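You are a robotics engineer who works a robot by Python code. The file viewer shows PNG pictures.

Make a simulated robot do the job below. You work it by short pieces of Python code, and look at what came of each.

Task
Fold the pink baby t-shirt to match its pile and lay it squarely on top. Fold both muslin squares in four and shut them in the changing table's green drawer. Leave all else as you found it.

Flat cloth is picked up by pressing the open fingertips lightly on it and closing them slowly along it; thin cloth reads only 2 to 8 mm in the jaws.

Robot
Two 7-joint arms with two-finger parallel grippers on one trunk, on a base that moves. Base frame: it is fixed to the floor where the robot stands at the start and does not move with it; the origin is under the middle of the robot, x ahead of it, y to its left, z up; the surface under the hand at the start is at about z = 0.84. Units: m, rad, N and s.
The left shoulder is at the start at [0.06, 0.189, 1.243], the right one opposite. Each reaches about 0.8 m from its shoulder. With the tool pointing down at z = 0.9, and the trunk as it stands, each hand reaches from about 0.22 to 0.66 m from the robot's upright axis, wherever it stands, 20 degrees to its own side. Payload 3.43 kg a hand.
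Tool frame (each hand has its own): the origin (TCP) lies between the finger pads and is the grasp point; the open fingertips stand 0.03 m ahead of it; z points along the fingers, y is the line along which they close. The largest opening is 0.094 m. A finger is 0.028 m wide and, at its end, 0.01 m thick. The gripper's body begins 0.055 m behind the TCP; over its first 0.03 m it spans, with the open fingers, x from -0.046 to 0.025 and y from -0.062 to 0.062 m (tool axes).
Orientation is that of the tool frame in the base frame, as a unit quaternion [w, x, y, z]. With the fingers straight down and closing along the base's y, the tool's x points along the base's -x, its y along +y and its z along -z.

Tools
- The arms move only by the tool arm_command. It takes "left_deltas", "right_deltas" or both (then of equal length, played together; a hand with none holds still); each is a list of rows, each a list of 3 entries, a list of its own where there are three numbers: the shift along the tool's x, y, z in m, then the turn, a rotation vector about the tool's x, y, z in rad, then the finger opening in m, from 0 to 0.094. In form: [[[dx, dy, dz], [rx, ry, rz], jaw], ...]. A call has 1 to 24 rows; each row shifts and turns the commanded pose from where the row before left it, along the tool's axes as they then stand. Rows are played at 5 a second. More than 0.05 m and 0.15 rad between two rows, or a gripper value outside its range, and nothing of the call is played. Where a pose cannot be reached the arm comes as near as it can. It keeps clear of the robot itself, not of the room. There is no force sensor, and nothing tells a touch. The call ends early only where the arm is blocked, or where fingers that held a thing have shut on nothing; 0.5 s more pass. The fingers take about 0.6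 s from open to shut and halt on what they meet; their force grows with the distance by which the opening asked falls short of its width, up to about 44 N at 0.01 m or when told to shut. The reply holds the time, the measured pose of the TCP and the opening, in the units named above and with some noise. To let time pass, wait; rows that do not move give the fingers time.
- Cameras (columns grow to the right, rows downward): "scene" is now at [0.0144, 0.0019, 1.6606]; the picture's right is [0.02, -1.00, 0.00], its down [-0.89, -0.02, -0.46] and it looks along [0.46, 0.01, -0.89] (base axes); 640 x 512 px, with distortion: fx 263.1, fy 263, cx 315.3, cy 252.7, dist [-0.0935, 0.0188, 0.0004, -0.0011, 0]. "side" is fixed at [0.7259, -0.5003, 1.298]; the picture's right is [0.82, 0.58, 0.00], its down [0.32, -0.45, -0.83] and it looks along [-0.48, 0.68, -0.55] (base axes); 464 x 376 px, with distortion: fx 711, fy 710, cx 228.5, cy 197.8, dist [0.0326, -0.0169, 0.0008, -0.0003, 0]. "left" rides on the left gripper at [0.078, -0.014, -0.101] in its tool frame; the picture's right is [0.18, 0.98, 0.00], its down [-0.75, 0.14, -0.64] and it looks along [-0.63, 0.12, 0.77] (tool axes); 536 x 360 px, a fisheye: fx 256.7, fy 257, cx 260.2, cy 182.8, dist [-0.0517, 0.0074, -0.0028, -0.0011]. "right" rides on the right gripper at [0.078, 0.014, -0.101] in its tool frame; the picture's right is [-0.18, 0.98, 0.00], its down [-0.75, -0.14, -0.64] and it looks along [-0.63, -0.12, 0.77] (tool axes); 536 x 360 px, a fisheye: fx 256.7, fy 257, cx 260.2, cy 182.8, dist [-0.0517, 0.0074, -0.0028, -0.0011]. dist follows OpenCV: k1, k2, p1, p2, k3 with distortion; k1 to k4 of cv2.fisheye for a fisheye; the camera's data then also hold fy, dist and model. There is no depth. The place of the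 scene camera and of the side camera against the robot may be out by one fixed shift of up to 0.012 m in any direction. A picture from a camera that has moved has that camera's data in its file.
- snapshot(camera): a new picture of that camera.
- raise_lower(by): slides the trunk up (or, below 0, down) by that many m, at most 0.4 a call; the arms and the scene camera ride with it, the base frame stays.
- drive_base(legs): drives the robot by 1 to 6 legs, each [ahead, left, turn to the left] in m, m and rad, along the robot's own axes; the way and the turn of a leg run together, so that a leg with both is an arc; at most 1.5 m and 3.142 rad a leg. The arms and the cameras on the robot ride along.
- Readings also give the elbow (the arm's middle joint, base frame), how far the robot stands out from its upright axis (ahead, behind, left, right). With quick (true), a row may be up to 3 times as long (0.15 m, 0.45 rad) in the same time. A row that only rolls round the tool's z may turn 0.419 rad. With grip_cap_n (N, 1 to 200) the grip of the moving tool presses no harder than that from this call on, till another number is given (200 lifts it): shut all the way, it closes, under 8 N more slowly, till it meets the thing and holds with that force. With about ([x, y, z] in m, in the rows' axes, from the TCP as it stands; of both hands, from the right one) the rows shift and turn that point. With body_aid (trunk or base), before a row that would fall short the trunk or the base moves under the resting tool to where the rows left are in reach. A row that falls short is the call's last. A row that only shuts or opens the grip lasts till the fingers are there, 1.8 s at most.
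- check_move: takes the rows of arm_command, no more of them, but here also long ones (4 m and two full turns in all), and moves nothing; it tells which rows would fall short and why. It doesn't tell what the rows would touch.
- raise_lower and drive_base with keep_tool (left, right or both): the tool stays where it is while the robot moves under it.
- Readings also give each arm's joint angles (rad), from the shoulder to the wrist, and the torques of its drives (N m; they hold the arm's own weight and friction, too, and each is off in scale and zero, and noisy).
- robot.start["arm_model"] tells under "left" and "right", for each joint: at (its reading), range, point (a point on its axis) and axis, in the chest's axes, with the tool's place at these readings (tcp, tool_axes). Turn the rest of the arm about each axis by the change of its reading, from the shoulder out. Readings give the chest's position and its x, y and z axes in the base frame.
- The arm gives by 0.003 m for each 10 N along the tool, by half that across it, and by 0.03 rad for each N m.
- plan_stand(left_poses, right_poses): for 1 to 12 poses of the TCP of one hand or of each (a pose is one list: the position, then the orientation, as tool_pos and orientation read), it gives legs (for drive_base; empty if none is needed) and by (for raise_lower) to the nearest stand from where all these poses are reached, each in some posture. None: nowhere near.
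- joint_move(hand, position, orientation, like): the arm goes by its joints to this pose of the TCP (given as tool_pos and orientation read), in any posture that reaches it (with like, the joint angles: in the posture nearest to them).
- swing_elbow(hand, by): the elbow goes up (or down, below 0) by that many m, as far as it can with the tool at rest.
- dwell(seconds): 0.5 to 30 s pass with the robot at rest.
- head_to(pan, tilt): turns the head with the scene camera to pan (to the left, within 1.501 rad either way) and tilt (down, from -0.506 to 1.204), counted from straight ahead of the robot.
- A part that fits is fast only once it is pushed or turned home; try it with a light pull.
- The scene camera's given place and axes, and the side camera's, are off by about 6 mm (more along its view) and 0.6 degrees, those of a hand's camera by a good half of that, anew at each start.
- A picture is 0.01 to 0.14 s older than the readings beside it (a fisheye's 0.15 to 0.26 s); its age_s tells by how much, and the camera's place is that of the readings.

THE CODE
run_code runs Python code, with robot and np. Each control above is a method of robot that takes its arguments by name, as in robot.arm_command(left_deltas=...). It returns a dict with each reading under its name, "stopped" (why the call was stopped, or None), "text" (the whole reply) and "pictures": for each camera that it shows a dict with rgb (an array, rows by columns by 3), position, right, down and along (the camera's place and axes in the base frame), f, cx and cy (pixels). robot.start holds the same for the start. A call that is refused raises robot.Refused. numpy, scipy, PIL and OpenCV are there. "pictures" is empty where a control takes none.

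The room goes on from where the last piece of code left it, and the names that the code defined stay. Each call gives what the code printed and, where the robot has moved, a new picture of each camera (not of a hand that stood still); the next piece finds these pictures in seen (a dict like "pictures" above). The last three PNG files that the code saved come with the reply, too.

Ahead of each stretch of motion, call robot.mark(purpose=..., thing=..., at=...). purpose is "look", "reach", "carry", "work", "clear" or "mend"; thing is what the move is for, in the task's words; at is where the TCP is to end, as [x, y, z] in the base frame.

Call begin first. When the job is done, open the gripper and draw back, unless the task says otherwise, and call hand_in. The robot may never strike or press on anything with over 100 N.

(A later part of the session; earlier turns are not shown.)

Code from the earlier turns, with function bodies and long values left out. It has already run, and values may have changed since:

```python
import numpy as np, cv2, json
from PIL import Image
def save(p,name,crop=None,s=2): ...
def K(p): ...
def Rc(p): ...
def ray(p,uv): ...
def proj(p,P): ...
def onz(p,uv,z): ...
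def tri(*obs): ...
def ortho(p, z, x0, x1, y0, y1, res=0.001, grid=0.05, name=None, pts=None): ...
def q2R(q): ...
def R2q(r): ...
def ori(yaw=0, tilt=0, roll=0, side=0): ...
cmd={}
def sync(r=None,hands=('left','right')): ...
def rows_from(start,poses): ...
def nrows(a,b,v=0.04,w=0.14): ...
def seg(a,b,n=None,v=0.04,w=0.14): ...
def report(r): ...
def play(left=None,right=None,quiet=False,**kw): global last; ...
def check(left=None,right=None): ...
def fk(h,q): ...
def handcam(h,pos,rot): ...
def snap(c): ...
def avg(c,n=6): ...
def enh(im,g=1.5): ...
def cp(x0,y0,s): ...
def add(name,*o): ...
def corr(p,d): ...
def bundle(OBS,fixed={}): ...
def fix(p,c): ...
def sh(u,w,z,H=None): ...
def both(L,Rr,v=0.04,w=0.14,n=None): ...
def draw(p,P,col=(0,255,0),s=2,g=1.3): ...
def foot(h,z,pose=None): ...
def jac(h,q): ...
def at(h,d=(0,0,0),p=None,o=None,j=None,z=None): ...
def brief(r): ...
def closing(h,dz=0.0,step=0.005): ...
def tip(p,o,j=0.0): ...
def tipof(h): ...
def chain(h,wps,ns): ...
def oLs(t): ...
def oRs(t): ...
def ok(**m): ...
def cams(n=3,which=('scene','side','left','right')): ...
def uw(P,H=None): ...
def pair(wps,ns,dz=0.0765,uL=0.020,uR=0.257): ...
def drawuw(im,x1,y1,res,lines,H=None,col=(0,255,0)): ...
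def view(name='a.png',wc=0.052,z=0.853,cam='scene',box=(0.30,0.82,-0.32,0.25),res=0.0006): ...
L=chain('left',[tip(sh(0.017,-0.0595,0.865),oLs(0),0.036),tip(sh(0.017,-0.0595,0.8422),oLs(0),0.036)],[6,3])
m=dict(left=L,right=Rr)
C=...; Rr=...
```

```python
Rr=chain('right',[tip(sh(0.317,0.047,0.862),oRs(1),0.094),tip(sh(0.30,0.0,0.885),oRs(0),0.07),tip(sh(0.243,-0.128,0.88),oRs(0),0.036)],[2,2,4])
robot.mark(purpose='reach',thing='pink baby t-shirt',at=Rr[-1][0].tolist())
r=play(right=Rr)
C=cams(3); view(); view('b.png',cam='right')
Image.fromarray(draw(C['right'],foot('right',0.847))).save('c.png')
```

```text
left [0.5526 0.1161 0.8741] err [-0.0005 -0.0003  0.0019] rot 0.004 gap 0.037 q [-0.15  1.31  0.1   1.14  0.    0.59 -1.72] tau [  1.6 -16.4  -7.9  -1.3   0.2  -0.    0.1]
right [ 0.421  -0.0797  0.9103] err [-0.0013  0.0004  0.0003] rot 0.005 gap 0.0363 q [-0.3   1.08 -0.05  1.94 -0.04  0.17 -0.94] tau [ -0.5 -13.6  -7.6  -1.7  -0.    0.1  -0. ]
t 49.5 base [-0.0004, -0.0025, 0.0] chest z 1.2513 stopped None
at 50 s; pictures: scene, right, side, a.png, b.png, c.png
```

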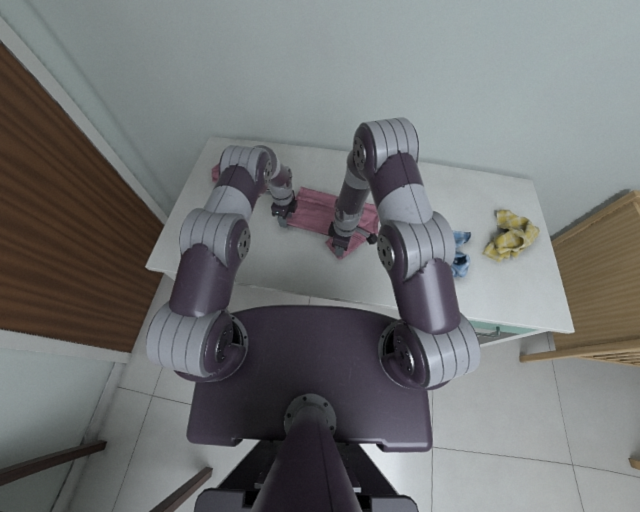

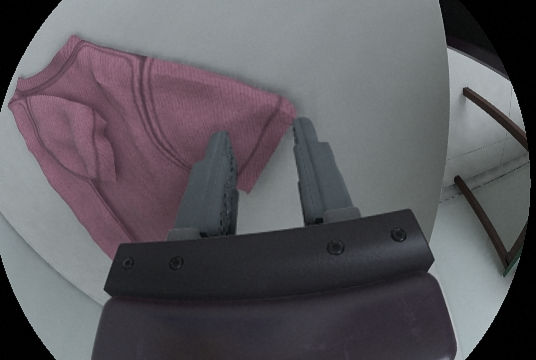

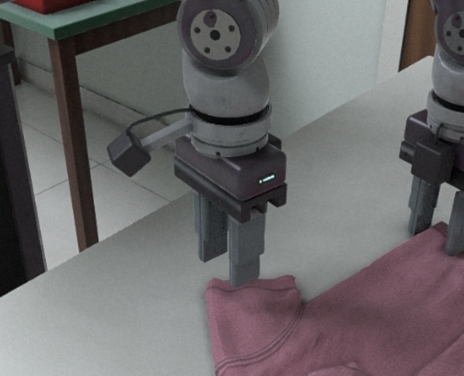

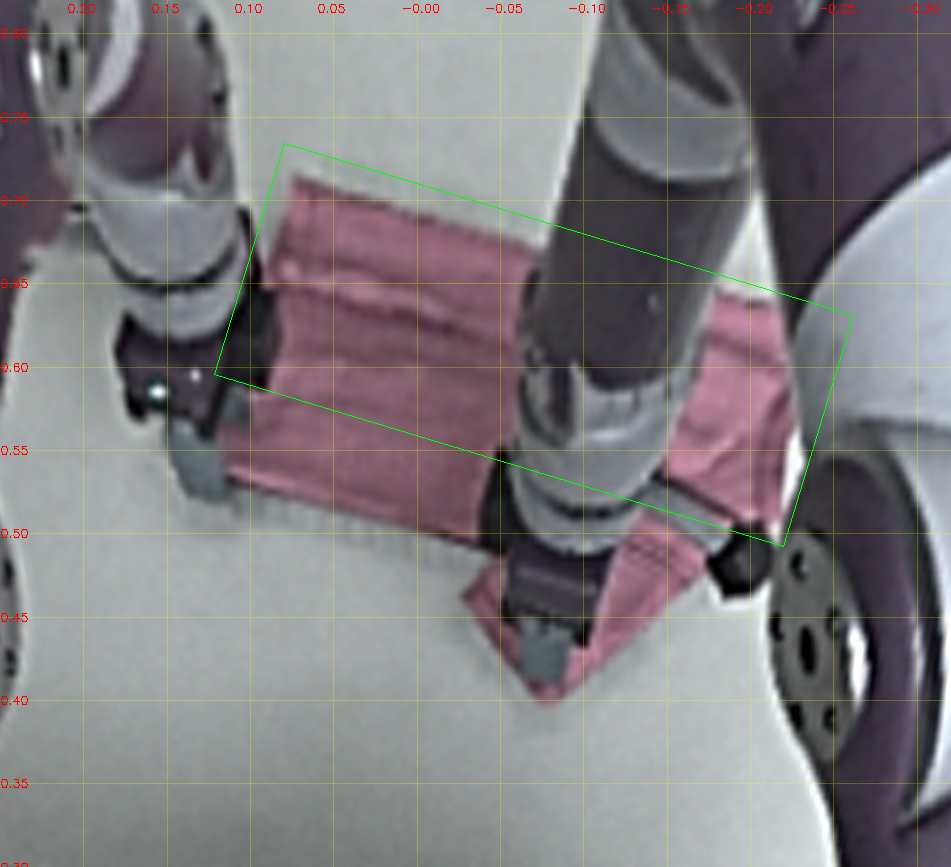

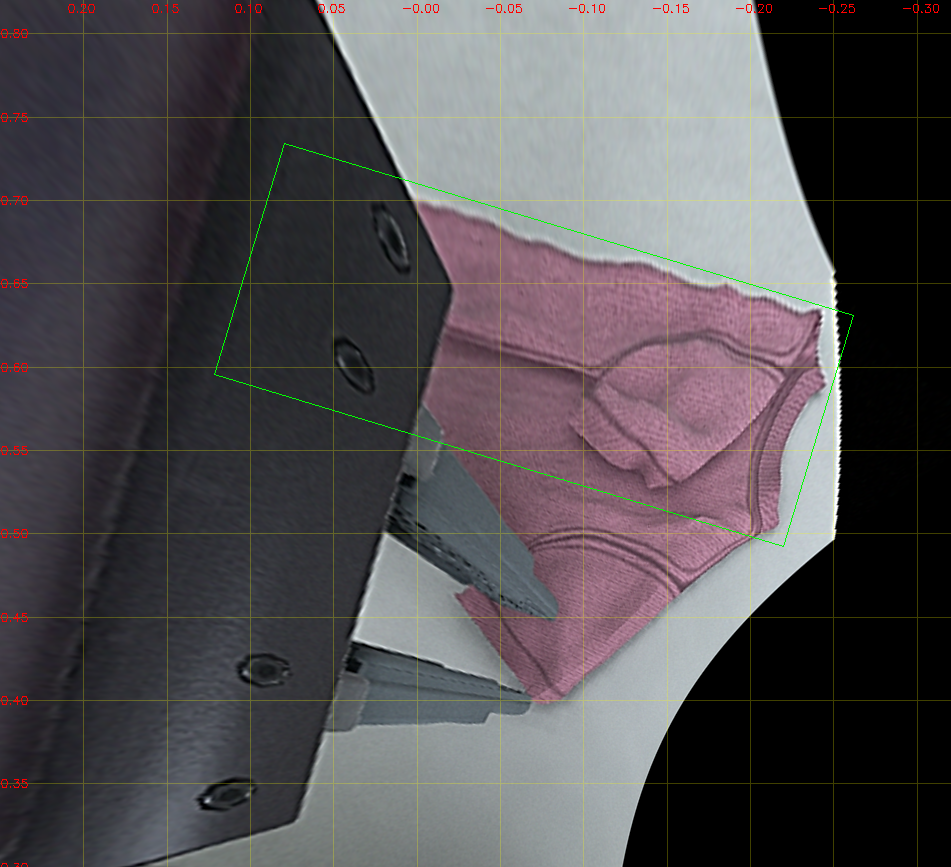

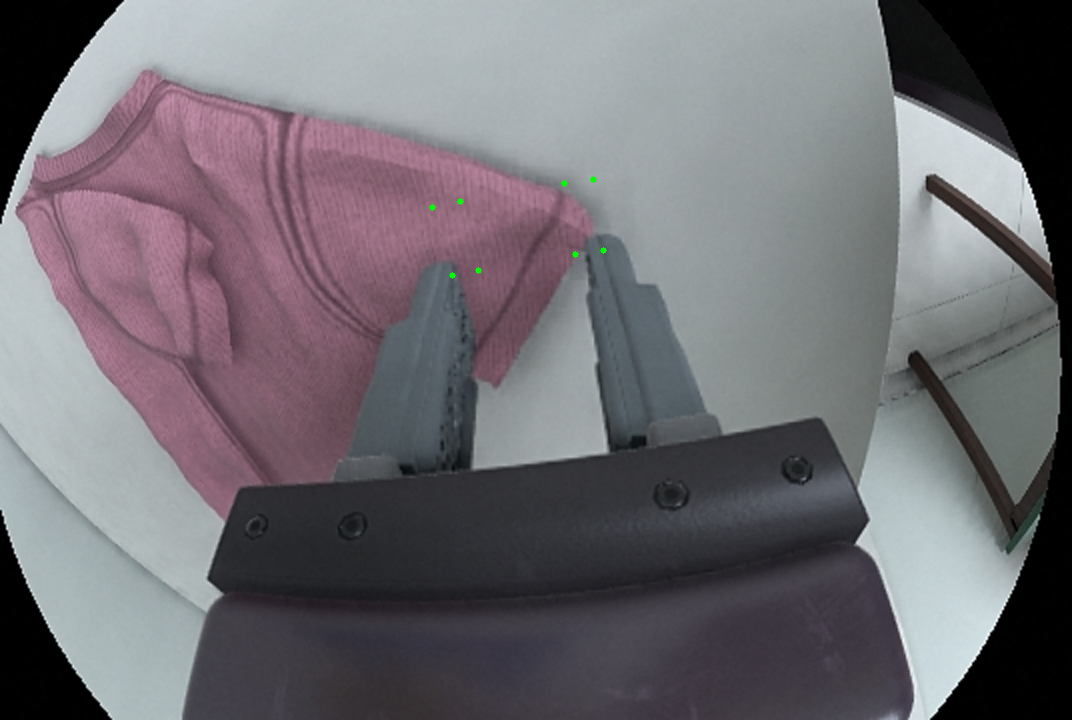

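```python
Rr=chain('right',[tip(sh(0.242,-0.129,0.8428),oRs(0),0.036)],[3])
robot.mark(purpose='reach',thing='pink baby t-shirt',at=Rr[-1][0].tolist())
r=play(right=Rr,quiet=True); brief(r)
robot.mark(purpose='work',thing='pink baby t-shirt',at=Rr[-1][0].tolist())
r=play(left=closing('left',-0.0007),right=closing('right'))
L=chain('left',[tip(sh(0.017,-0.055,0.862),oLs(0)),tip(sh(0.017,-0.04,0.874),oLs(-4))],[3,3])
Rr=chain('right',[tip(sh(0.243,-0.112,0.895),oRs(0)),tip(sh(0.245,-0.055,0.938),oRs(-4))],[3,3])
m=dict(left=L,right=Rr)
if ok(**m):
    robot.mark(purpose='work',thing='pink baby t-shirt',at=m['right'][-1][0].tolist())
    r=play(**m)
    C=cams(3); view(wc=0.04); view('b.png',cam='right',wc=0.04); view('c.png',cam='left',wc=0.04)
for t in (-10,-15,-20):
    print(t); check(left=[tip(sh(0.017,0.0,0.862),oLs(t))],right=[tip(sh(0.25,0.055,0.875),oRs(t))])
```

```text
l z 0.8742 dz +0.0020 tau [-15.5  -8.4  -1.9] | r z 0.8753 dz +0.0025 tau [-10.6  -5.6  -1. ]
left [0.5517 0.1161 0.8741] err [-0.0014 -0.0003  0.0026] rot 0.008 gap 0.0037 q [-0.15  1.3   0.1   1.15  0.    0.58 -1.73] tau [  1.3 -15.6  -8.   -1.4   0.2   0.2   0.1]
right [ 0.4212 -0.0787  0.8755] err [-0.0004  0.0001  0.0027] rot 0.007 gap 0.0027 q [-0.3   1.18 -0.03  1.86 -0.03  0.12 -0.95] tau [ -0.4 -10.7  -5.3  -0.5  -0.1   0.2   0. ]
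t 57.7 base [-0.0004, -0.0025, 0.0] chest z 1.2514 stopped None
every row is in reach
left [0.573  0.11   0.9047] err [-0.0008 -0.0002  0.0008] rot 0.006 gap 0.0037 q [-0.16  1.35  0.02  1.01 -0.01  0.82 -1.7 ] tau [  0.9 -17.6  -9.9  -2.9   0.1   0.2   0.1]
right [ 0.4931 -0.1037  0.9682] err [-0.0005 -0.      0.0003] rot 0.003 gap 0.0027 q [-0.18  1.08 -0.15  1.69  0.06  0.58 -1.15] tau [ -1.2 -15.5  -8.6  -3.   -0.2   0.1   0.1]
t 59.7 base [-0.0004, -0.0025, 0.0] chest z 1.2512 stopped None
-10
left hand would fall short: row 1 (row 1: joint 6 at its end (1 is at the shoulder); short by 0.032 m and 0.07 rad; no clear posture reaches the last pose from here; it does with the base 0.1 m ahead and 0.0 to the left; it does with the tool turned by [0.244, -0.454, -0.07] rad about the base axes; with body_aid the robot looks for a place from which the rows are in reach)
right hand would fall short: row 1 (row 1: joint 6 at its end (1 is at the shoulder); short by 0.034 m and 0.035 rad; no clear posture reaches the last pose from here; it does with the base 0.1 m ahead and 0.0 to the left; it does with the tool turned by [-0.07, -0.244, 0.0] rad about the base axes; with body_aid the robot looks for a place from which the rows are in reach)
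-15
left hand would fall short: row 1 (row 1: joint 6 at its end (1 is at the shoulder); short by 0.038 m and 0.14 rad; no clear posture reaches the last pose from here; it does with the base 0.1 m ahead and 0.0 to the left; it does with the tool turned by [-0.157, -0.506, 0.0] rad about the base axes; with body_aid the robot looks for a place from which the rows are in reach)
right hand would fall short: row 1 (row 1: joint 6 at its end (1 is at the shoulder); short by 0.054 m and 0.087 rad; no clear posture reaches the last pose from here; it does with the base 0.1 m ahead and 0.0 to the left; it does with the tool turned by [-0.157, -0.506, 0.0] rad about the base axes; with body_aid the robot looks for a place from which the rows are in reach)
-20
left hand would fall short: row 1 (row 1: joint 6 at its end (1 is at the shoulder); short by 0.044 m and 0.244 rad; no clear posture reaches the last pose from here; it does with the base 0.2 m ahead and 0.0 to the left; it does with the tool turned by [-0.157, -0.506, 0.0] rad about the base axes; with body_aid the robot looks for a place from which the rows are in reach)
right hand would fall short: row 1 (row 1: joint 6 at its end (1 is at the shoulder); short by 0.069 m and 0.14 rad; no clear posture reaches the last pose from here; it does with the base 0.2 m ahead and 0.0 to the left; it does with the tool turned by [-0.157, -0.506, 0.0] rad about the base axes; with body_aid the robot looks for a place from which the rows are in reach)
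at 60 s; pictures: scene, right, left, side, a.png, b.png, c.png
```

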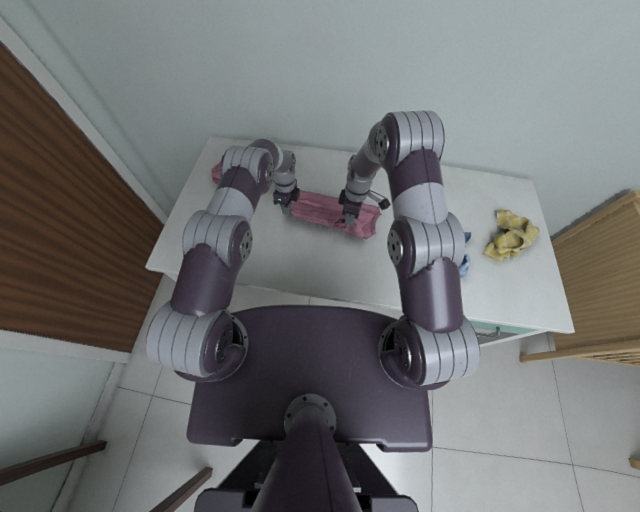

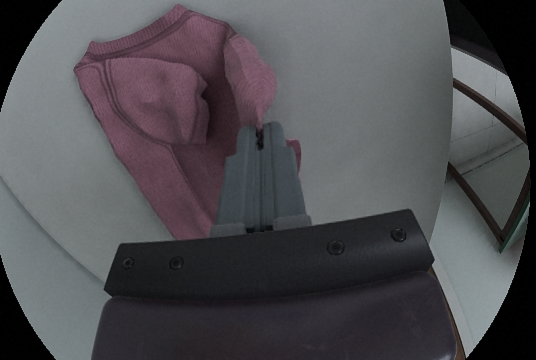

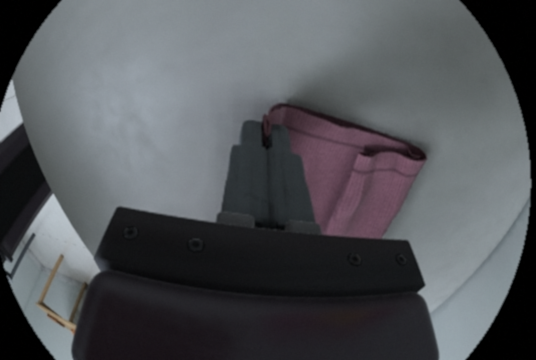

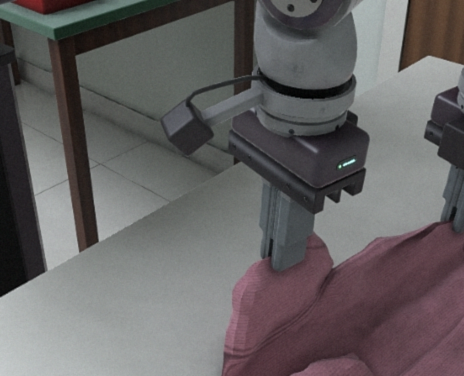

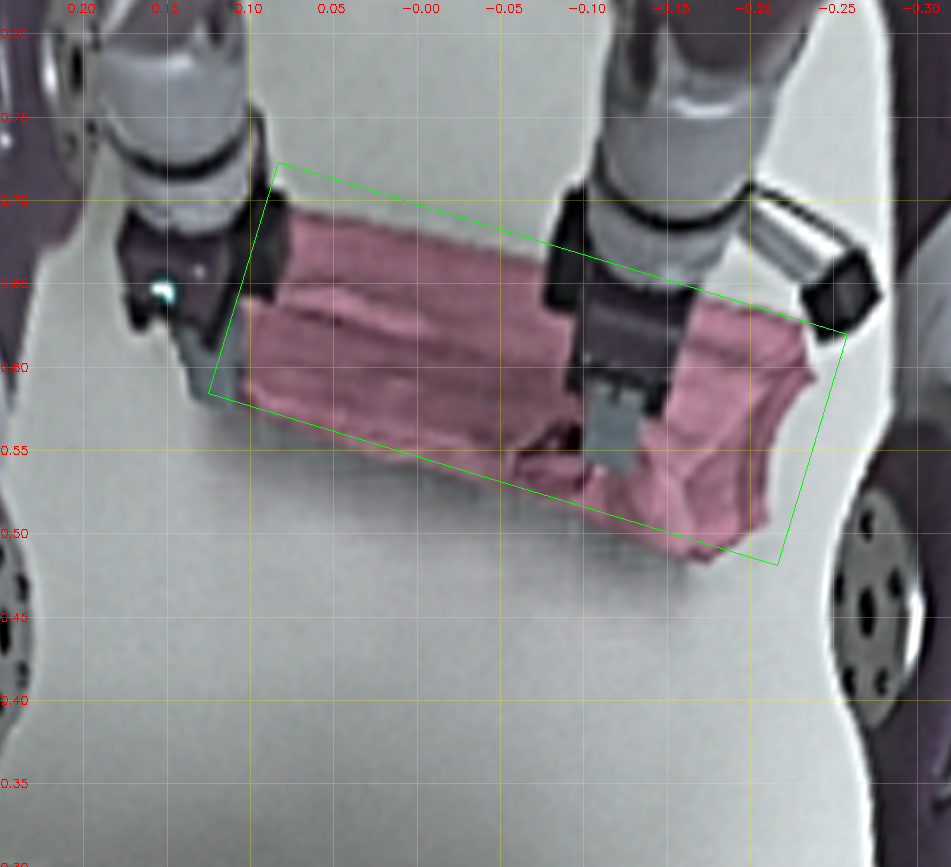

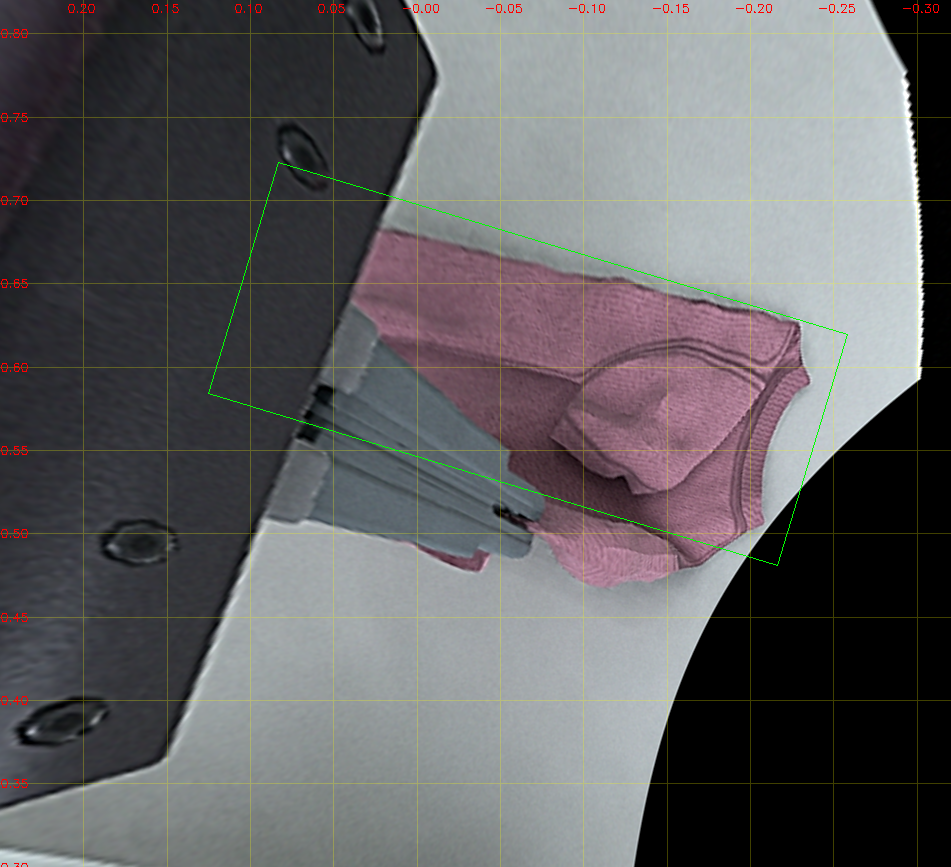

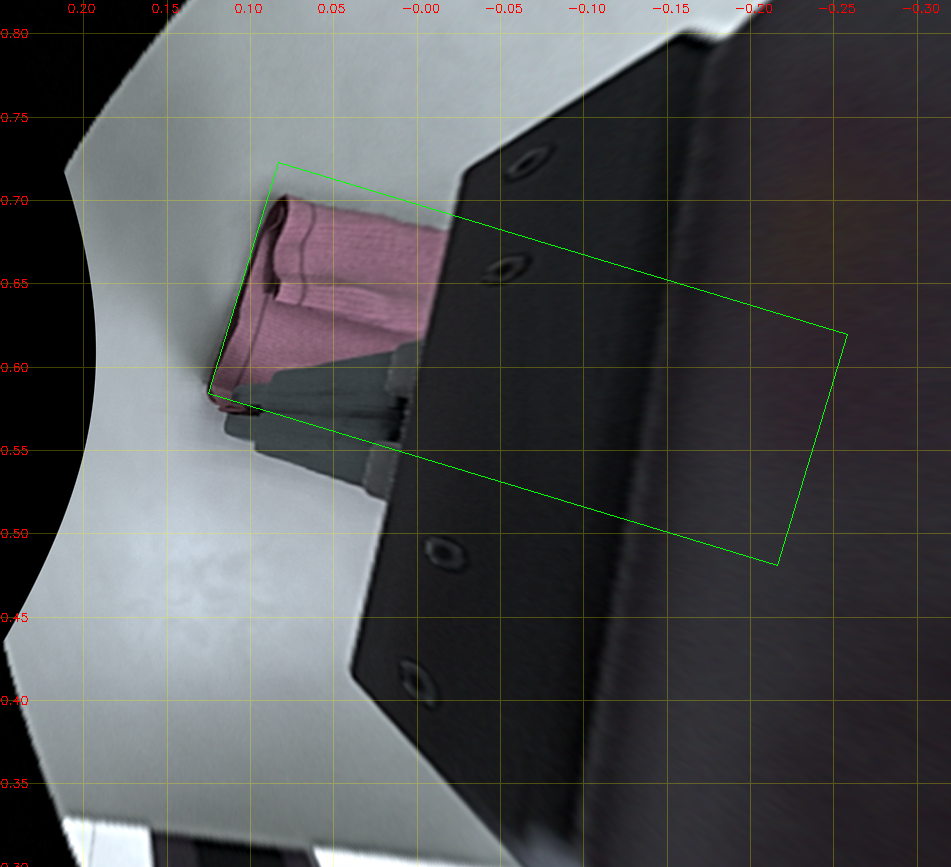

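```python
L=chain('left',[tip(sh(0.017,-0.03,0.872),oLs(-3)),tip(sh(0.017,-0.021,0.866),oLs(-2)),tip(sh(0.017,-0.014,0.857),oLs(-1))],[3,3,3])
Rr=chain('right',[tip(sh(0.246,-0.01,0.93),oRs(-3)),tip(sh(0.247,0.028,0.903),oRs(0)),tip(sh(0.247,0.05,0.872),oRs(3))],[3,3,3])
m=dict(left=L,right=Rr)
if ok(**m):
    robot.mark(purpose='work',thing='pink baby t-shirt',at=m['right'][-1][0].tolist())
    r=play(**m)
    C=cams(3); view(wc=0.034); view('b.png',cam='right',wc=0.034); save(enh(C['left']['rgb']),'c.png',(180,60,460,260),4)
```

```text
every row is in reach
left [0.5959 0.1029 0.8881] err [-0.0013 -0.0002  0.0011] rot 0.001 gap 0.0037 q [-0.16  1.47 -0.02  0.86 -0.    0.84 -1.7 ] tau [  1.4 -18.4  -9.9  -3.1   0.1   0.2   0. ]
right [ 0.59  -0.135  0.902] err [ 0.     -0.0001  0.    ] rot 0.003 gap 0.0027 q [-0.11  1.43 -0.19  1.2  -0.03  0.66 -1.14] tau [ -0.5 -17.5 -10.   -3.8  -0.2  -0.1   0. ]
t 62.6 base [-0.0004, -0.0025, 0.0] chest z 1.2512 stopped None
at 63 s; pictures: scene, right, left, side, a.png, b.png, c.png
```

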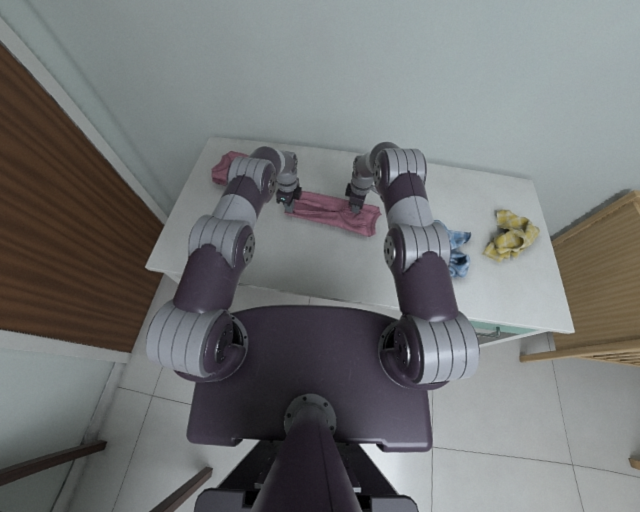

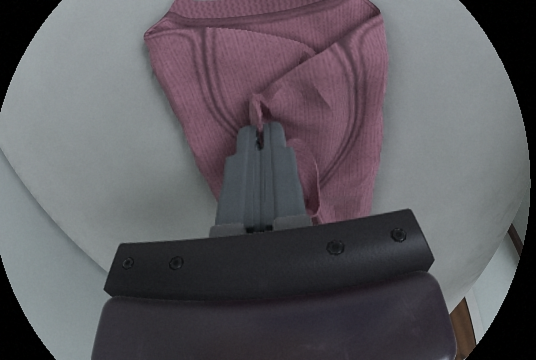

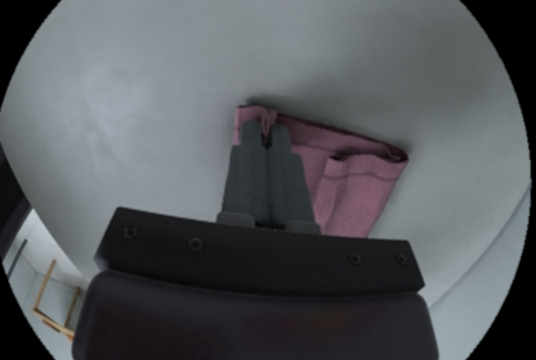

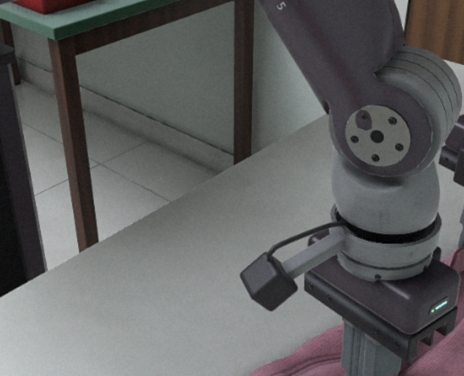

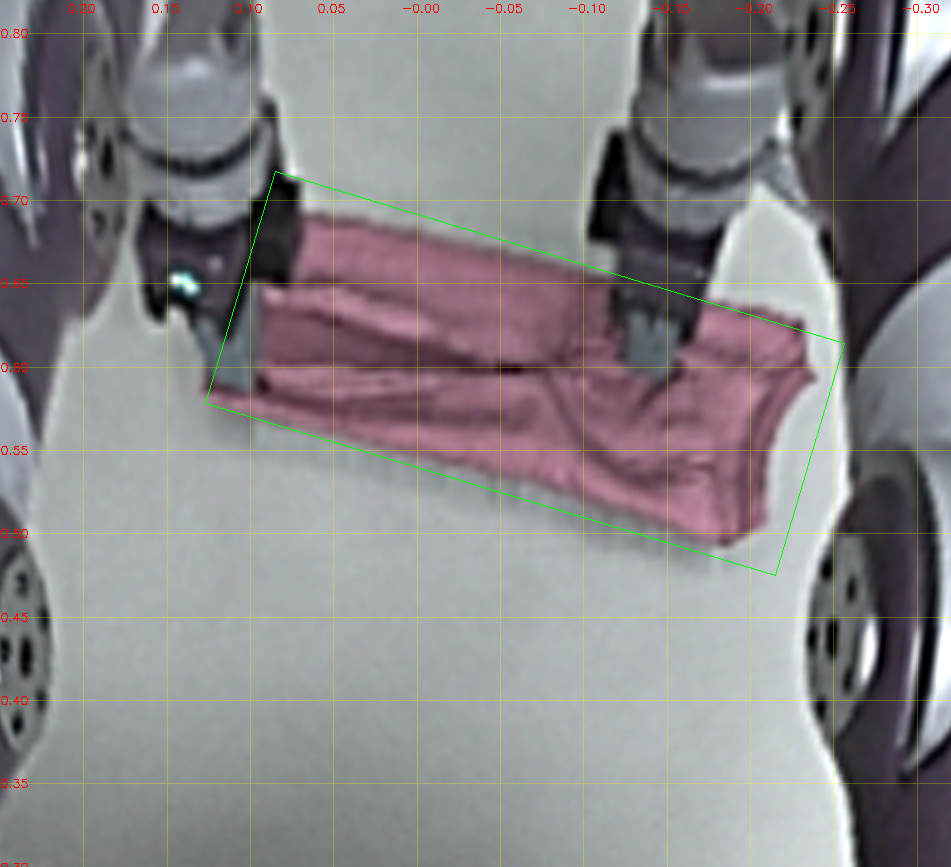

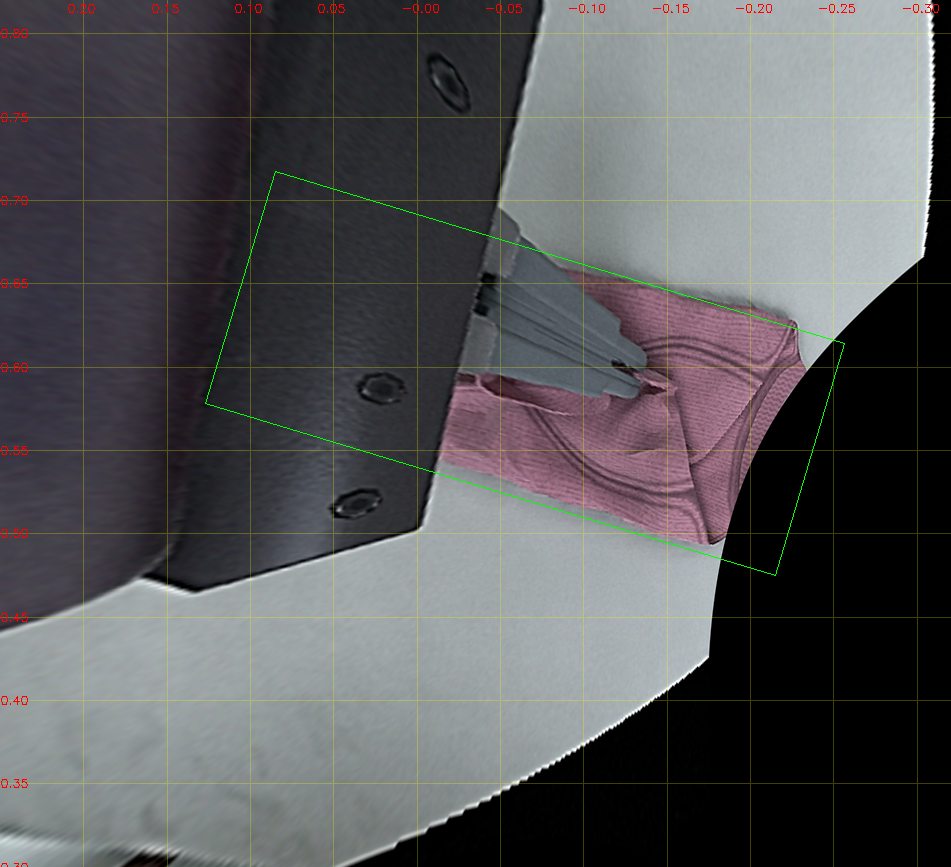

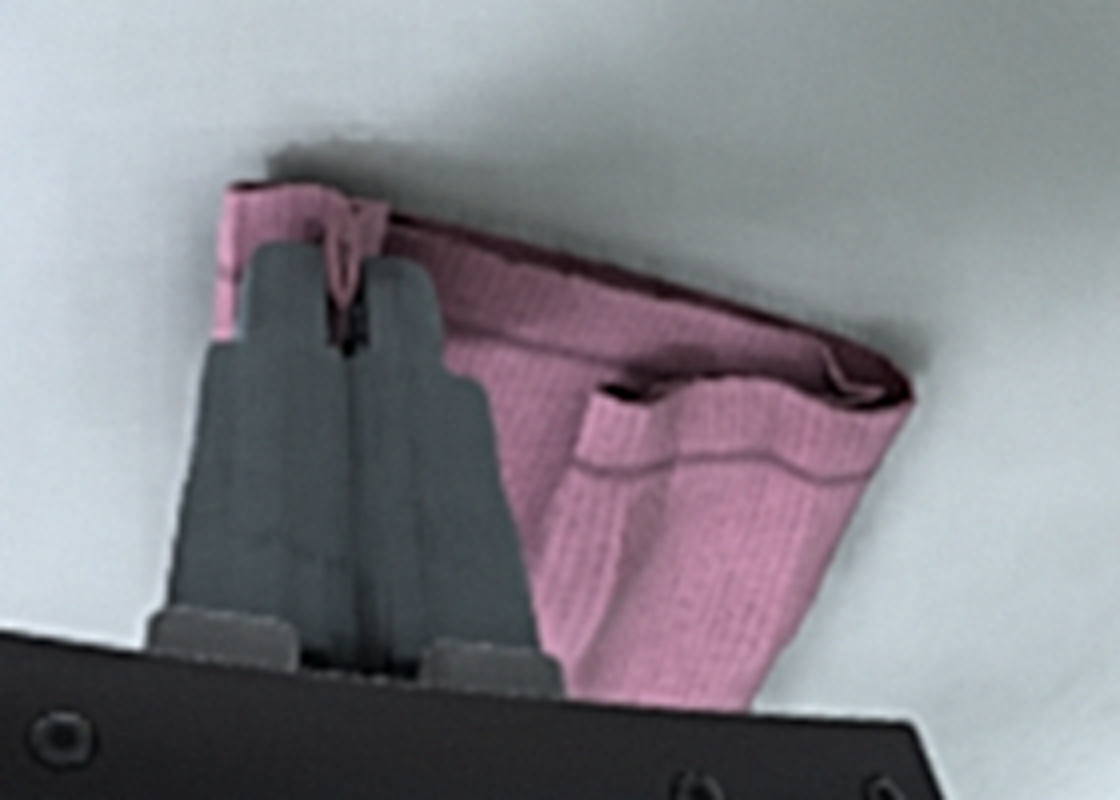

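```python
L=chain('left',[tip(sh(0.017,-0.016,0.855),oLs(-1)),tip(sh(0.017,-0.012,0.857),oLs(-1),0.018),tip(sh(0.017,0.008,0.859),oLs(1),0.02),tip(sh(0.017,0.03,0.875),oLs(5),0.02),tip(sh(0.04,0.02,0.93),oLs(10),0.03)],[2,2,3,2,3])
Rr=chain('right',[tip(sh(0.247,0.04,0.864),oRs(3)),tip(sh(0.247,0.044,0.866),oRs(3),0.018),tip(sh(0.247,0.064,0.869),oRs(6),0.02),tip(sh(0.247,0.085,0.885),oRs(10),0.02),tip(sh(0.29,0.06,0.94),oRs(10),0.03)],[2,2,3,2,3])
m=dict(left=L,right=Rr)
# then on: the right hand to wait over the muslins, the left toward the collar
oC=ori(-16.8,20,0)
L2=seg(L[-1],tip(sh(0.24,0.02,0.95),ori(-16.8,18,-15),0.036),10)
R2=seg(Rr[-1],(np.array([0.42,-0.50,1.06]),ori(-30,5,45),0.05),10)
if ok(left=L+L2,right=Rr+R2):
    robot.mark(purpose='clear',thing='pink baby t-shirt',at=R2[-1][0].tolist())
    r=play(left=L+L2,right=Rr+R2)
    C=cams(3); view(wc=0.034); view('b.png',cam='left',wc=0.034)
```

```text
every row is in reach
left [ 0.5529 -0.1169  0.9797] err [-0.003   0.0004  0.0012] rot 0.006 gap 0.0362 q [-0.58  1.09  0.1   1.16 -0.19  0.49  0.18] tau [  1.4 -17.7  -9.9  -3.4   0.2  -0.2  -0. ]
right [ 0.4188 -0.5     1.0605] err [-0.0012  0.      0.0005] rot 0.004 gap 0.0499 q [ 0.72  0.83 -0.11  1.69  0.03  0.64 -1.01] tau [ -0.7 -13.9  -9.2  -4.4  -0.1   0.    0. ]
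t 68.2 base [-0.0004, -0.0025, 0.0] chest z 1.2433 stopped None
at 68 s; pictures: scene, right, left, side, a.png, b.png
```

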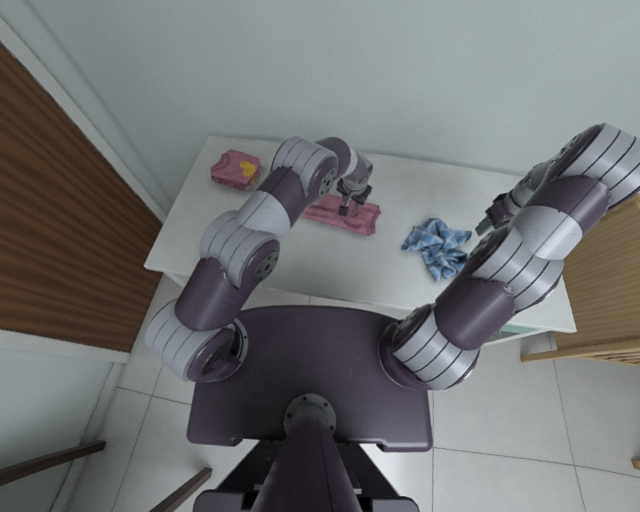

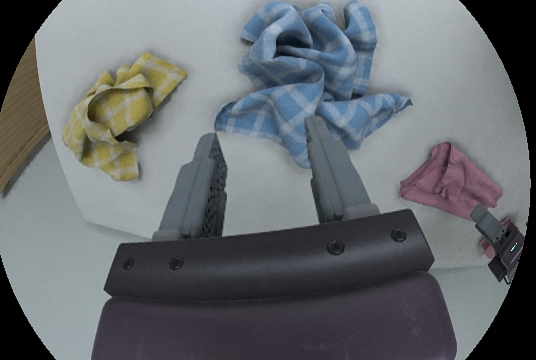

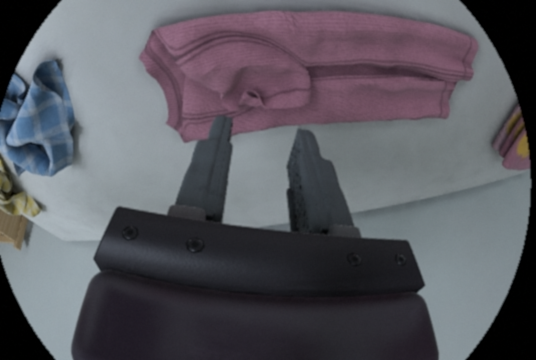

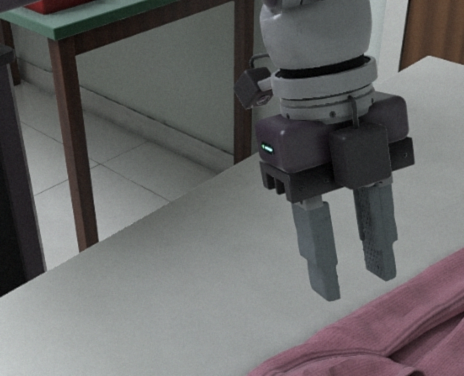

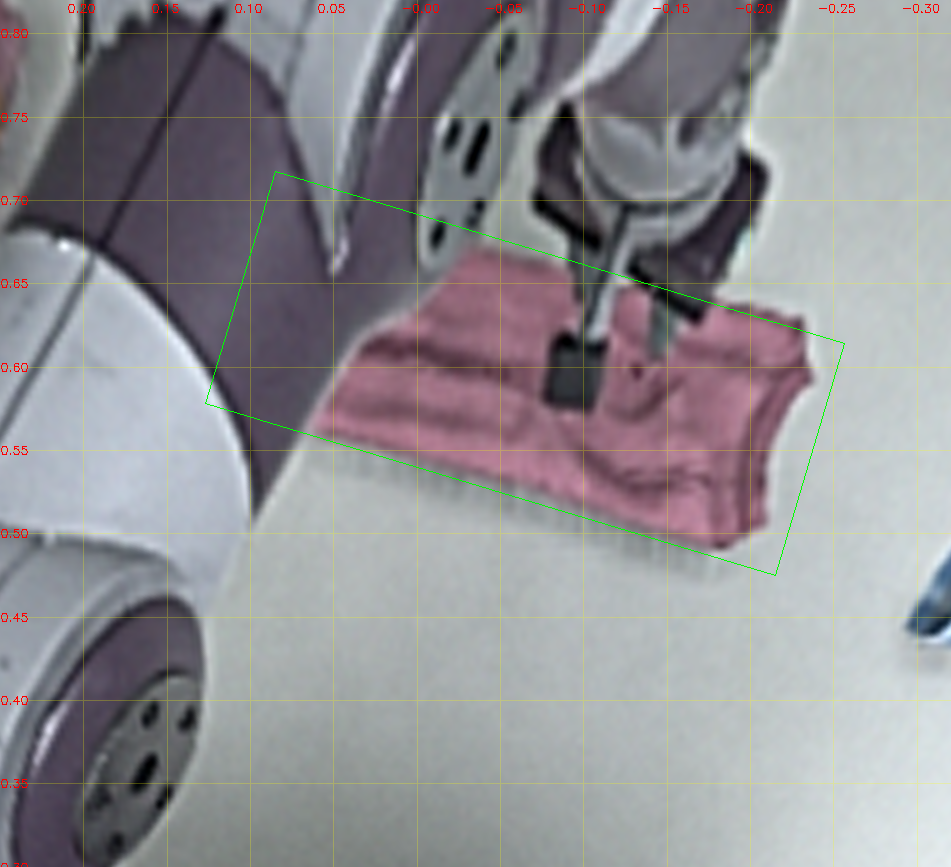

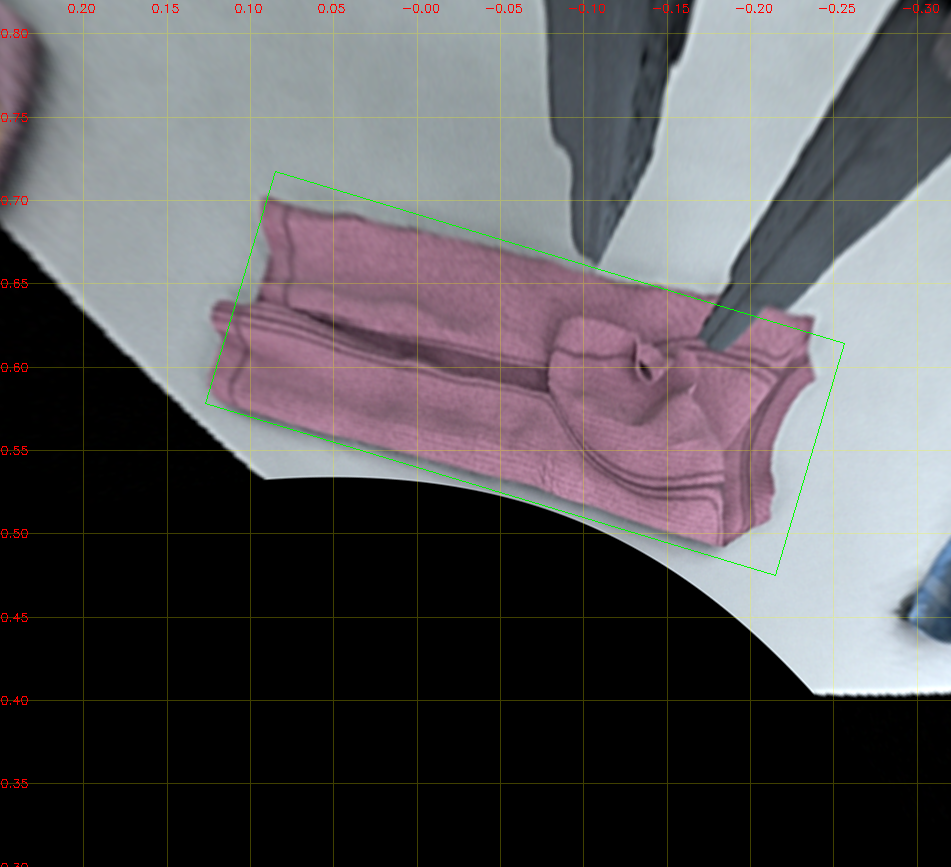

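```python
oC=ori(-16.8,21,0,5)
L=chain('left',[tip(sh(0.32,0.04,0.885),oC,0.036),tip(sh(0.32,0.04,0.8485),oC,0.036)],[4,4])
if ok(left=L):
    robot.mark(purpose='reach',thing='pink baby t-shirt',at=L[-1][0].tolist())
    r=play(left=L)
    C=cams(3,('left','right')); save(enh(C['left']['rgb']),'a.png',(130,20,430,240),4); save(enh(C['right']['rgb']),'b.png',(376,110,536,270),6)
```

```text
every row is in reach
left [ 0.547  -0.2018  0.8785] err [-0.0028 -0.0001  0.0021] rot 0.003 gap 0.0362 q [-0.75  1.67 -0.06  0.53 -0.35  0.74  0.7 ] tau [  1.1 -18.1  -9.5  -3.1   0.   -0.1   0.1]
right [ 0.4188 -0.5001  1.0606] err [-0.0012 -0.0001  0.0006] rot 0.004 gap 0.0499 q [ 0.72  0.83 -0.11  1.69  0.03  0.64 -1.01] tau [ -0.6 -13.9  -9.1  -4.3  -0.1  -0.    0. ]
t 70.2 base [-0.0004, -0.0025, 0.0] chest z 1.2434 stopped None
at 70 s; pictures: scene, left, side, a.png, b.png
```

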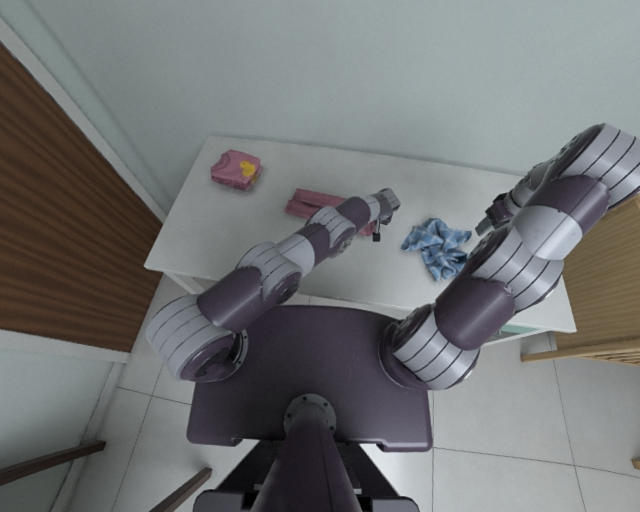

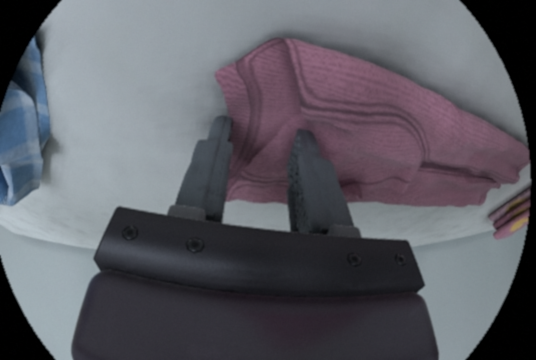

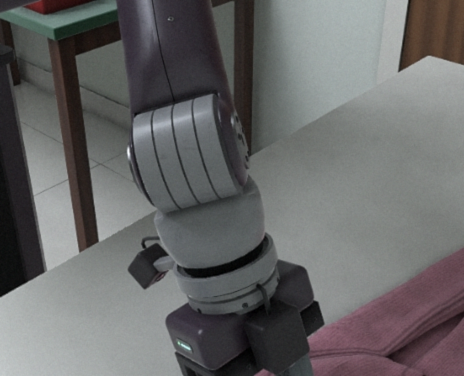

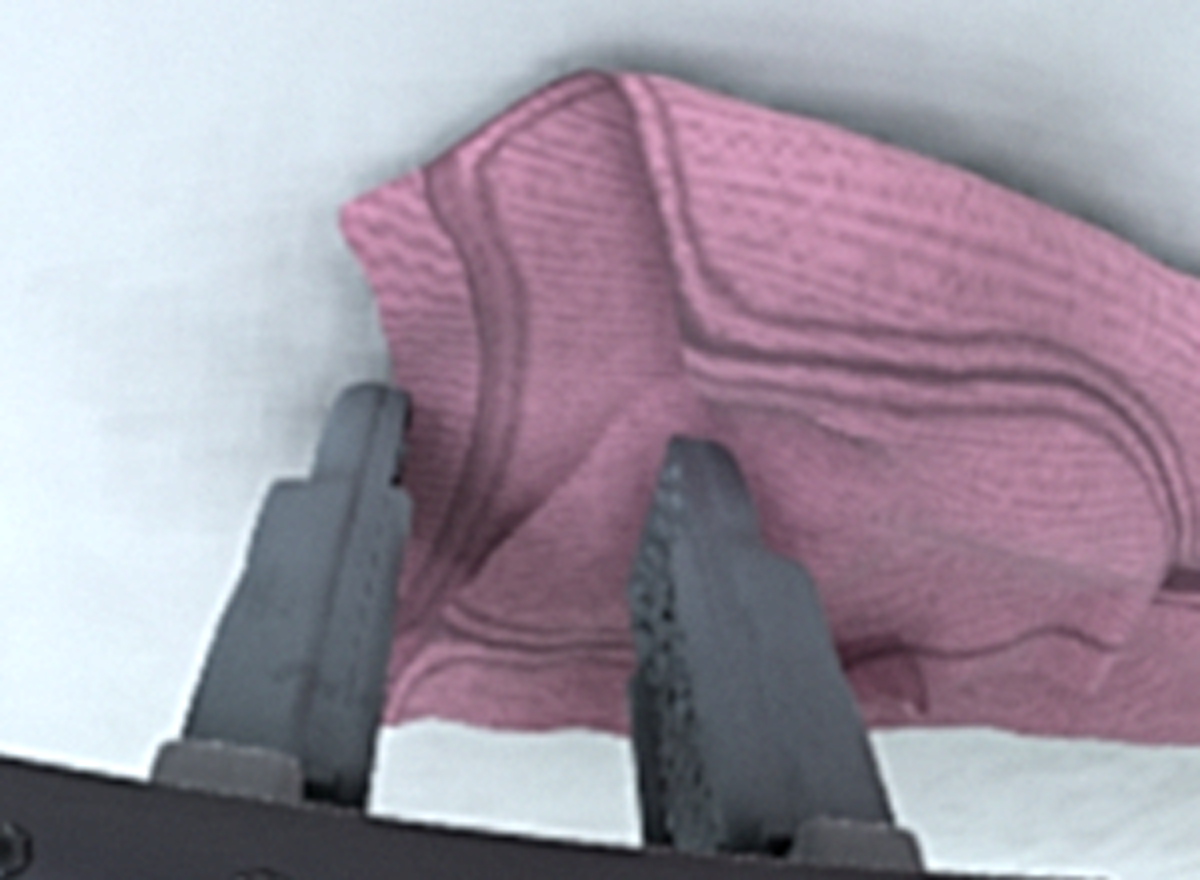

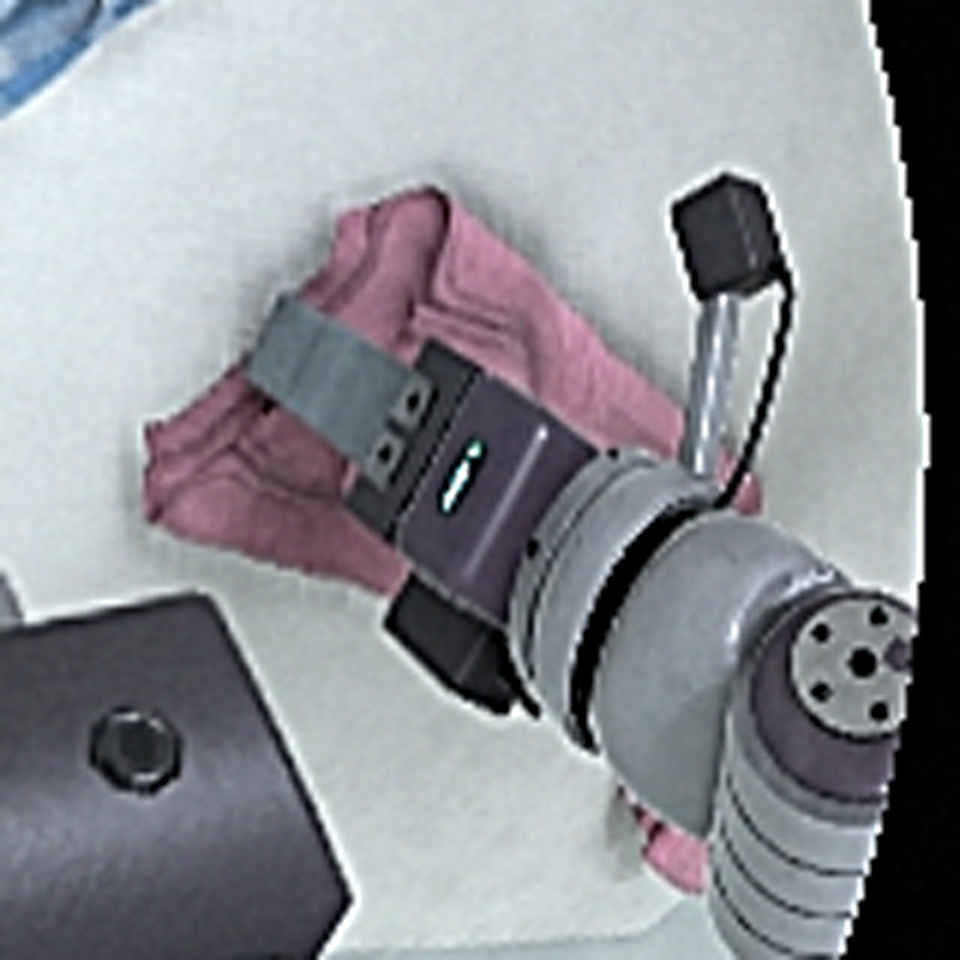

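```python
robot.mark(purpose='work',thing='pink baby t-shirt',at=cmd['left'][0].tolist())
r=play(left=closing('left',-0.0005))
def oX(s,t=20): return ori(-16.8,t,0,-s)   # s>0: fingers lean toward the collar end (-y)
L=chain('left',[tip(sh(0.305,0.038,0.885),oX(0)),tip(sh(0.265,0.037,0.93),oX(8))],[3,3])
if ok(left=L):
    robot.mark(purpose='work',thing='pink baby t-shirt',at=L[-1][0].tolist())
    r=play(left=L)
    C=cams(3,('left','right')); save(enh(C['left']['rgb']),'a.png',(130,0,430,240),4); save(enh(C['right']['rgb']),'b.png',(376,110,536,270),6)
```

```text
left [ 0.5476 -0.2018  0.8784] err [-0.0022 -0.0001  0.0025] rot 0.007 gap 0.0025 q [-0.75  1.68 -0.07  0.51 -0.35  0.75  0.7 ] tau [  0.5 -16.4  -8.4  -2.7   0.2  -0.    0.1]
right [ 0.4187 -0.5     1.0604] err [-0.0013  0.      0.0004] rot 0.004 gap 0.0499 q [ 0.72  0.83 -0.11  1.69  0.03  0.64 -1.01] tau [ -0.6 -14.3  -9.1  -4.1  -0.1  -0.    0. ]
t 87.2 base [-0.0004, -0.0025, 0.0] chest z 1.2433 stopped None
every row is in reach
left [ 0.5625 -0.141   0.9592] err [-0.0028  0.0009  0.0013] rot 0.006 gap 0.0025 q [-0.56  1.15  0.14  1.06  0.1   0.42  0.16] tau [  0.8 -18.  -10.6  -3.6   0.2  -0.5   0.2]
right [ 0.419  -0.5004  1.0601] err [-0.001  -0.0004  0.0001] rot 0.004 gap 0.0499 q [ 0.72  0.83 -0.11  1.69  0.03  0.64 -1.01] tau [ -0.9 -14.8  -9.1  -3.8  -0.1  -0.1   0.1]
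t 89.0 base [-0.0004, -0.0025, 0.0] chest z 1.2433 stopped None
at 89 s; pictures: scene, left, side, a.png, b.png
```

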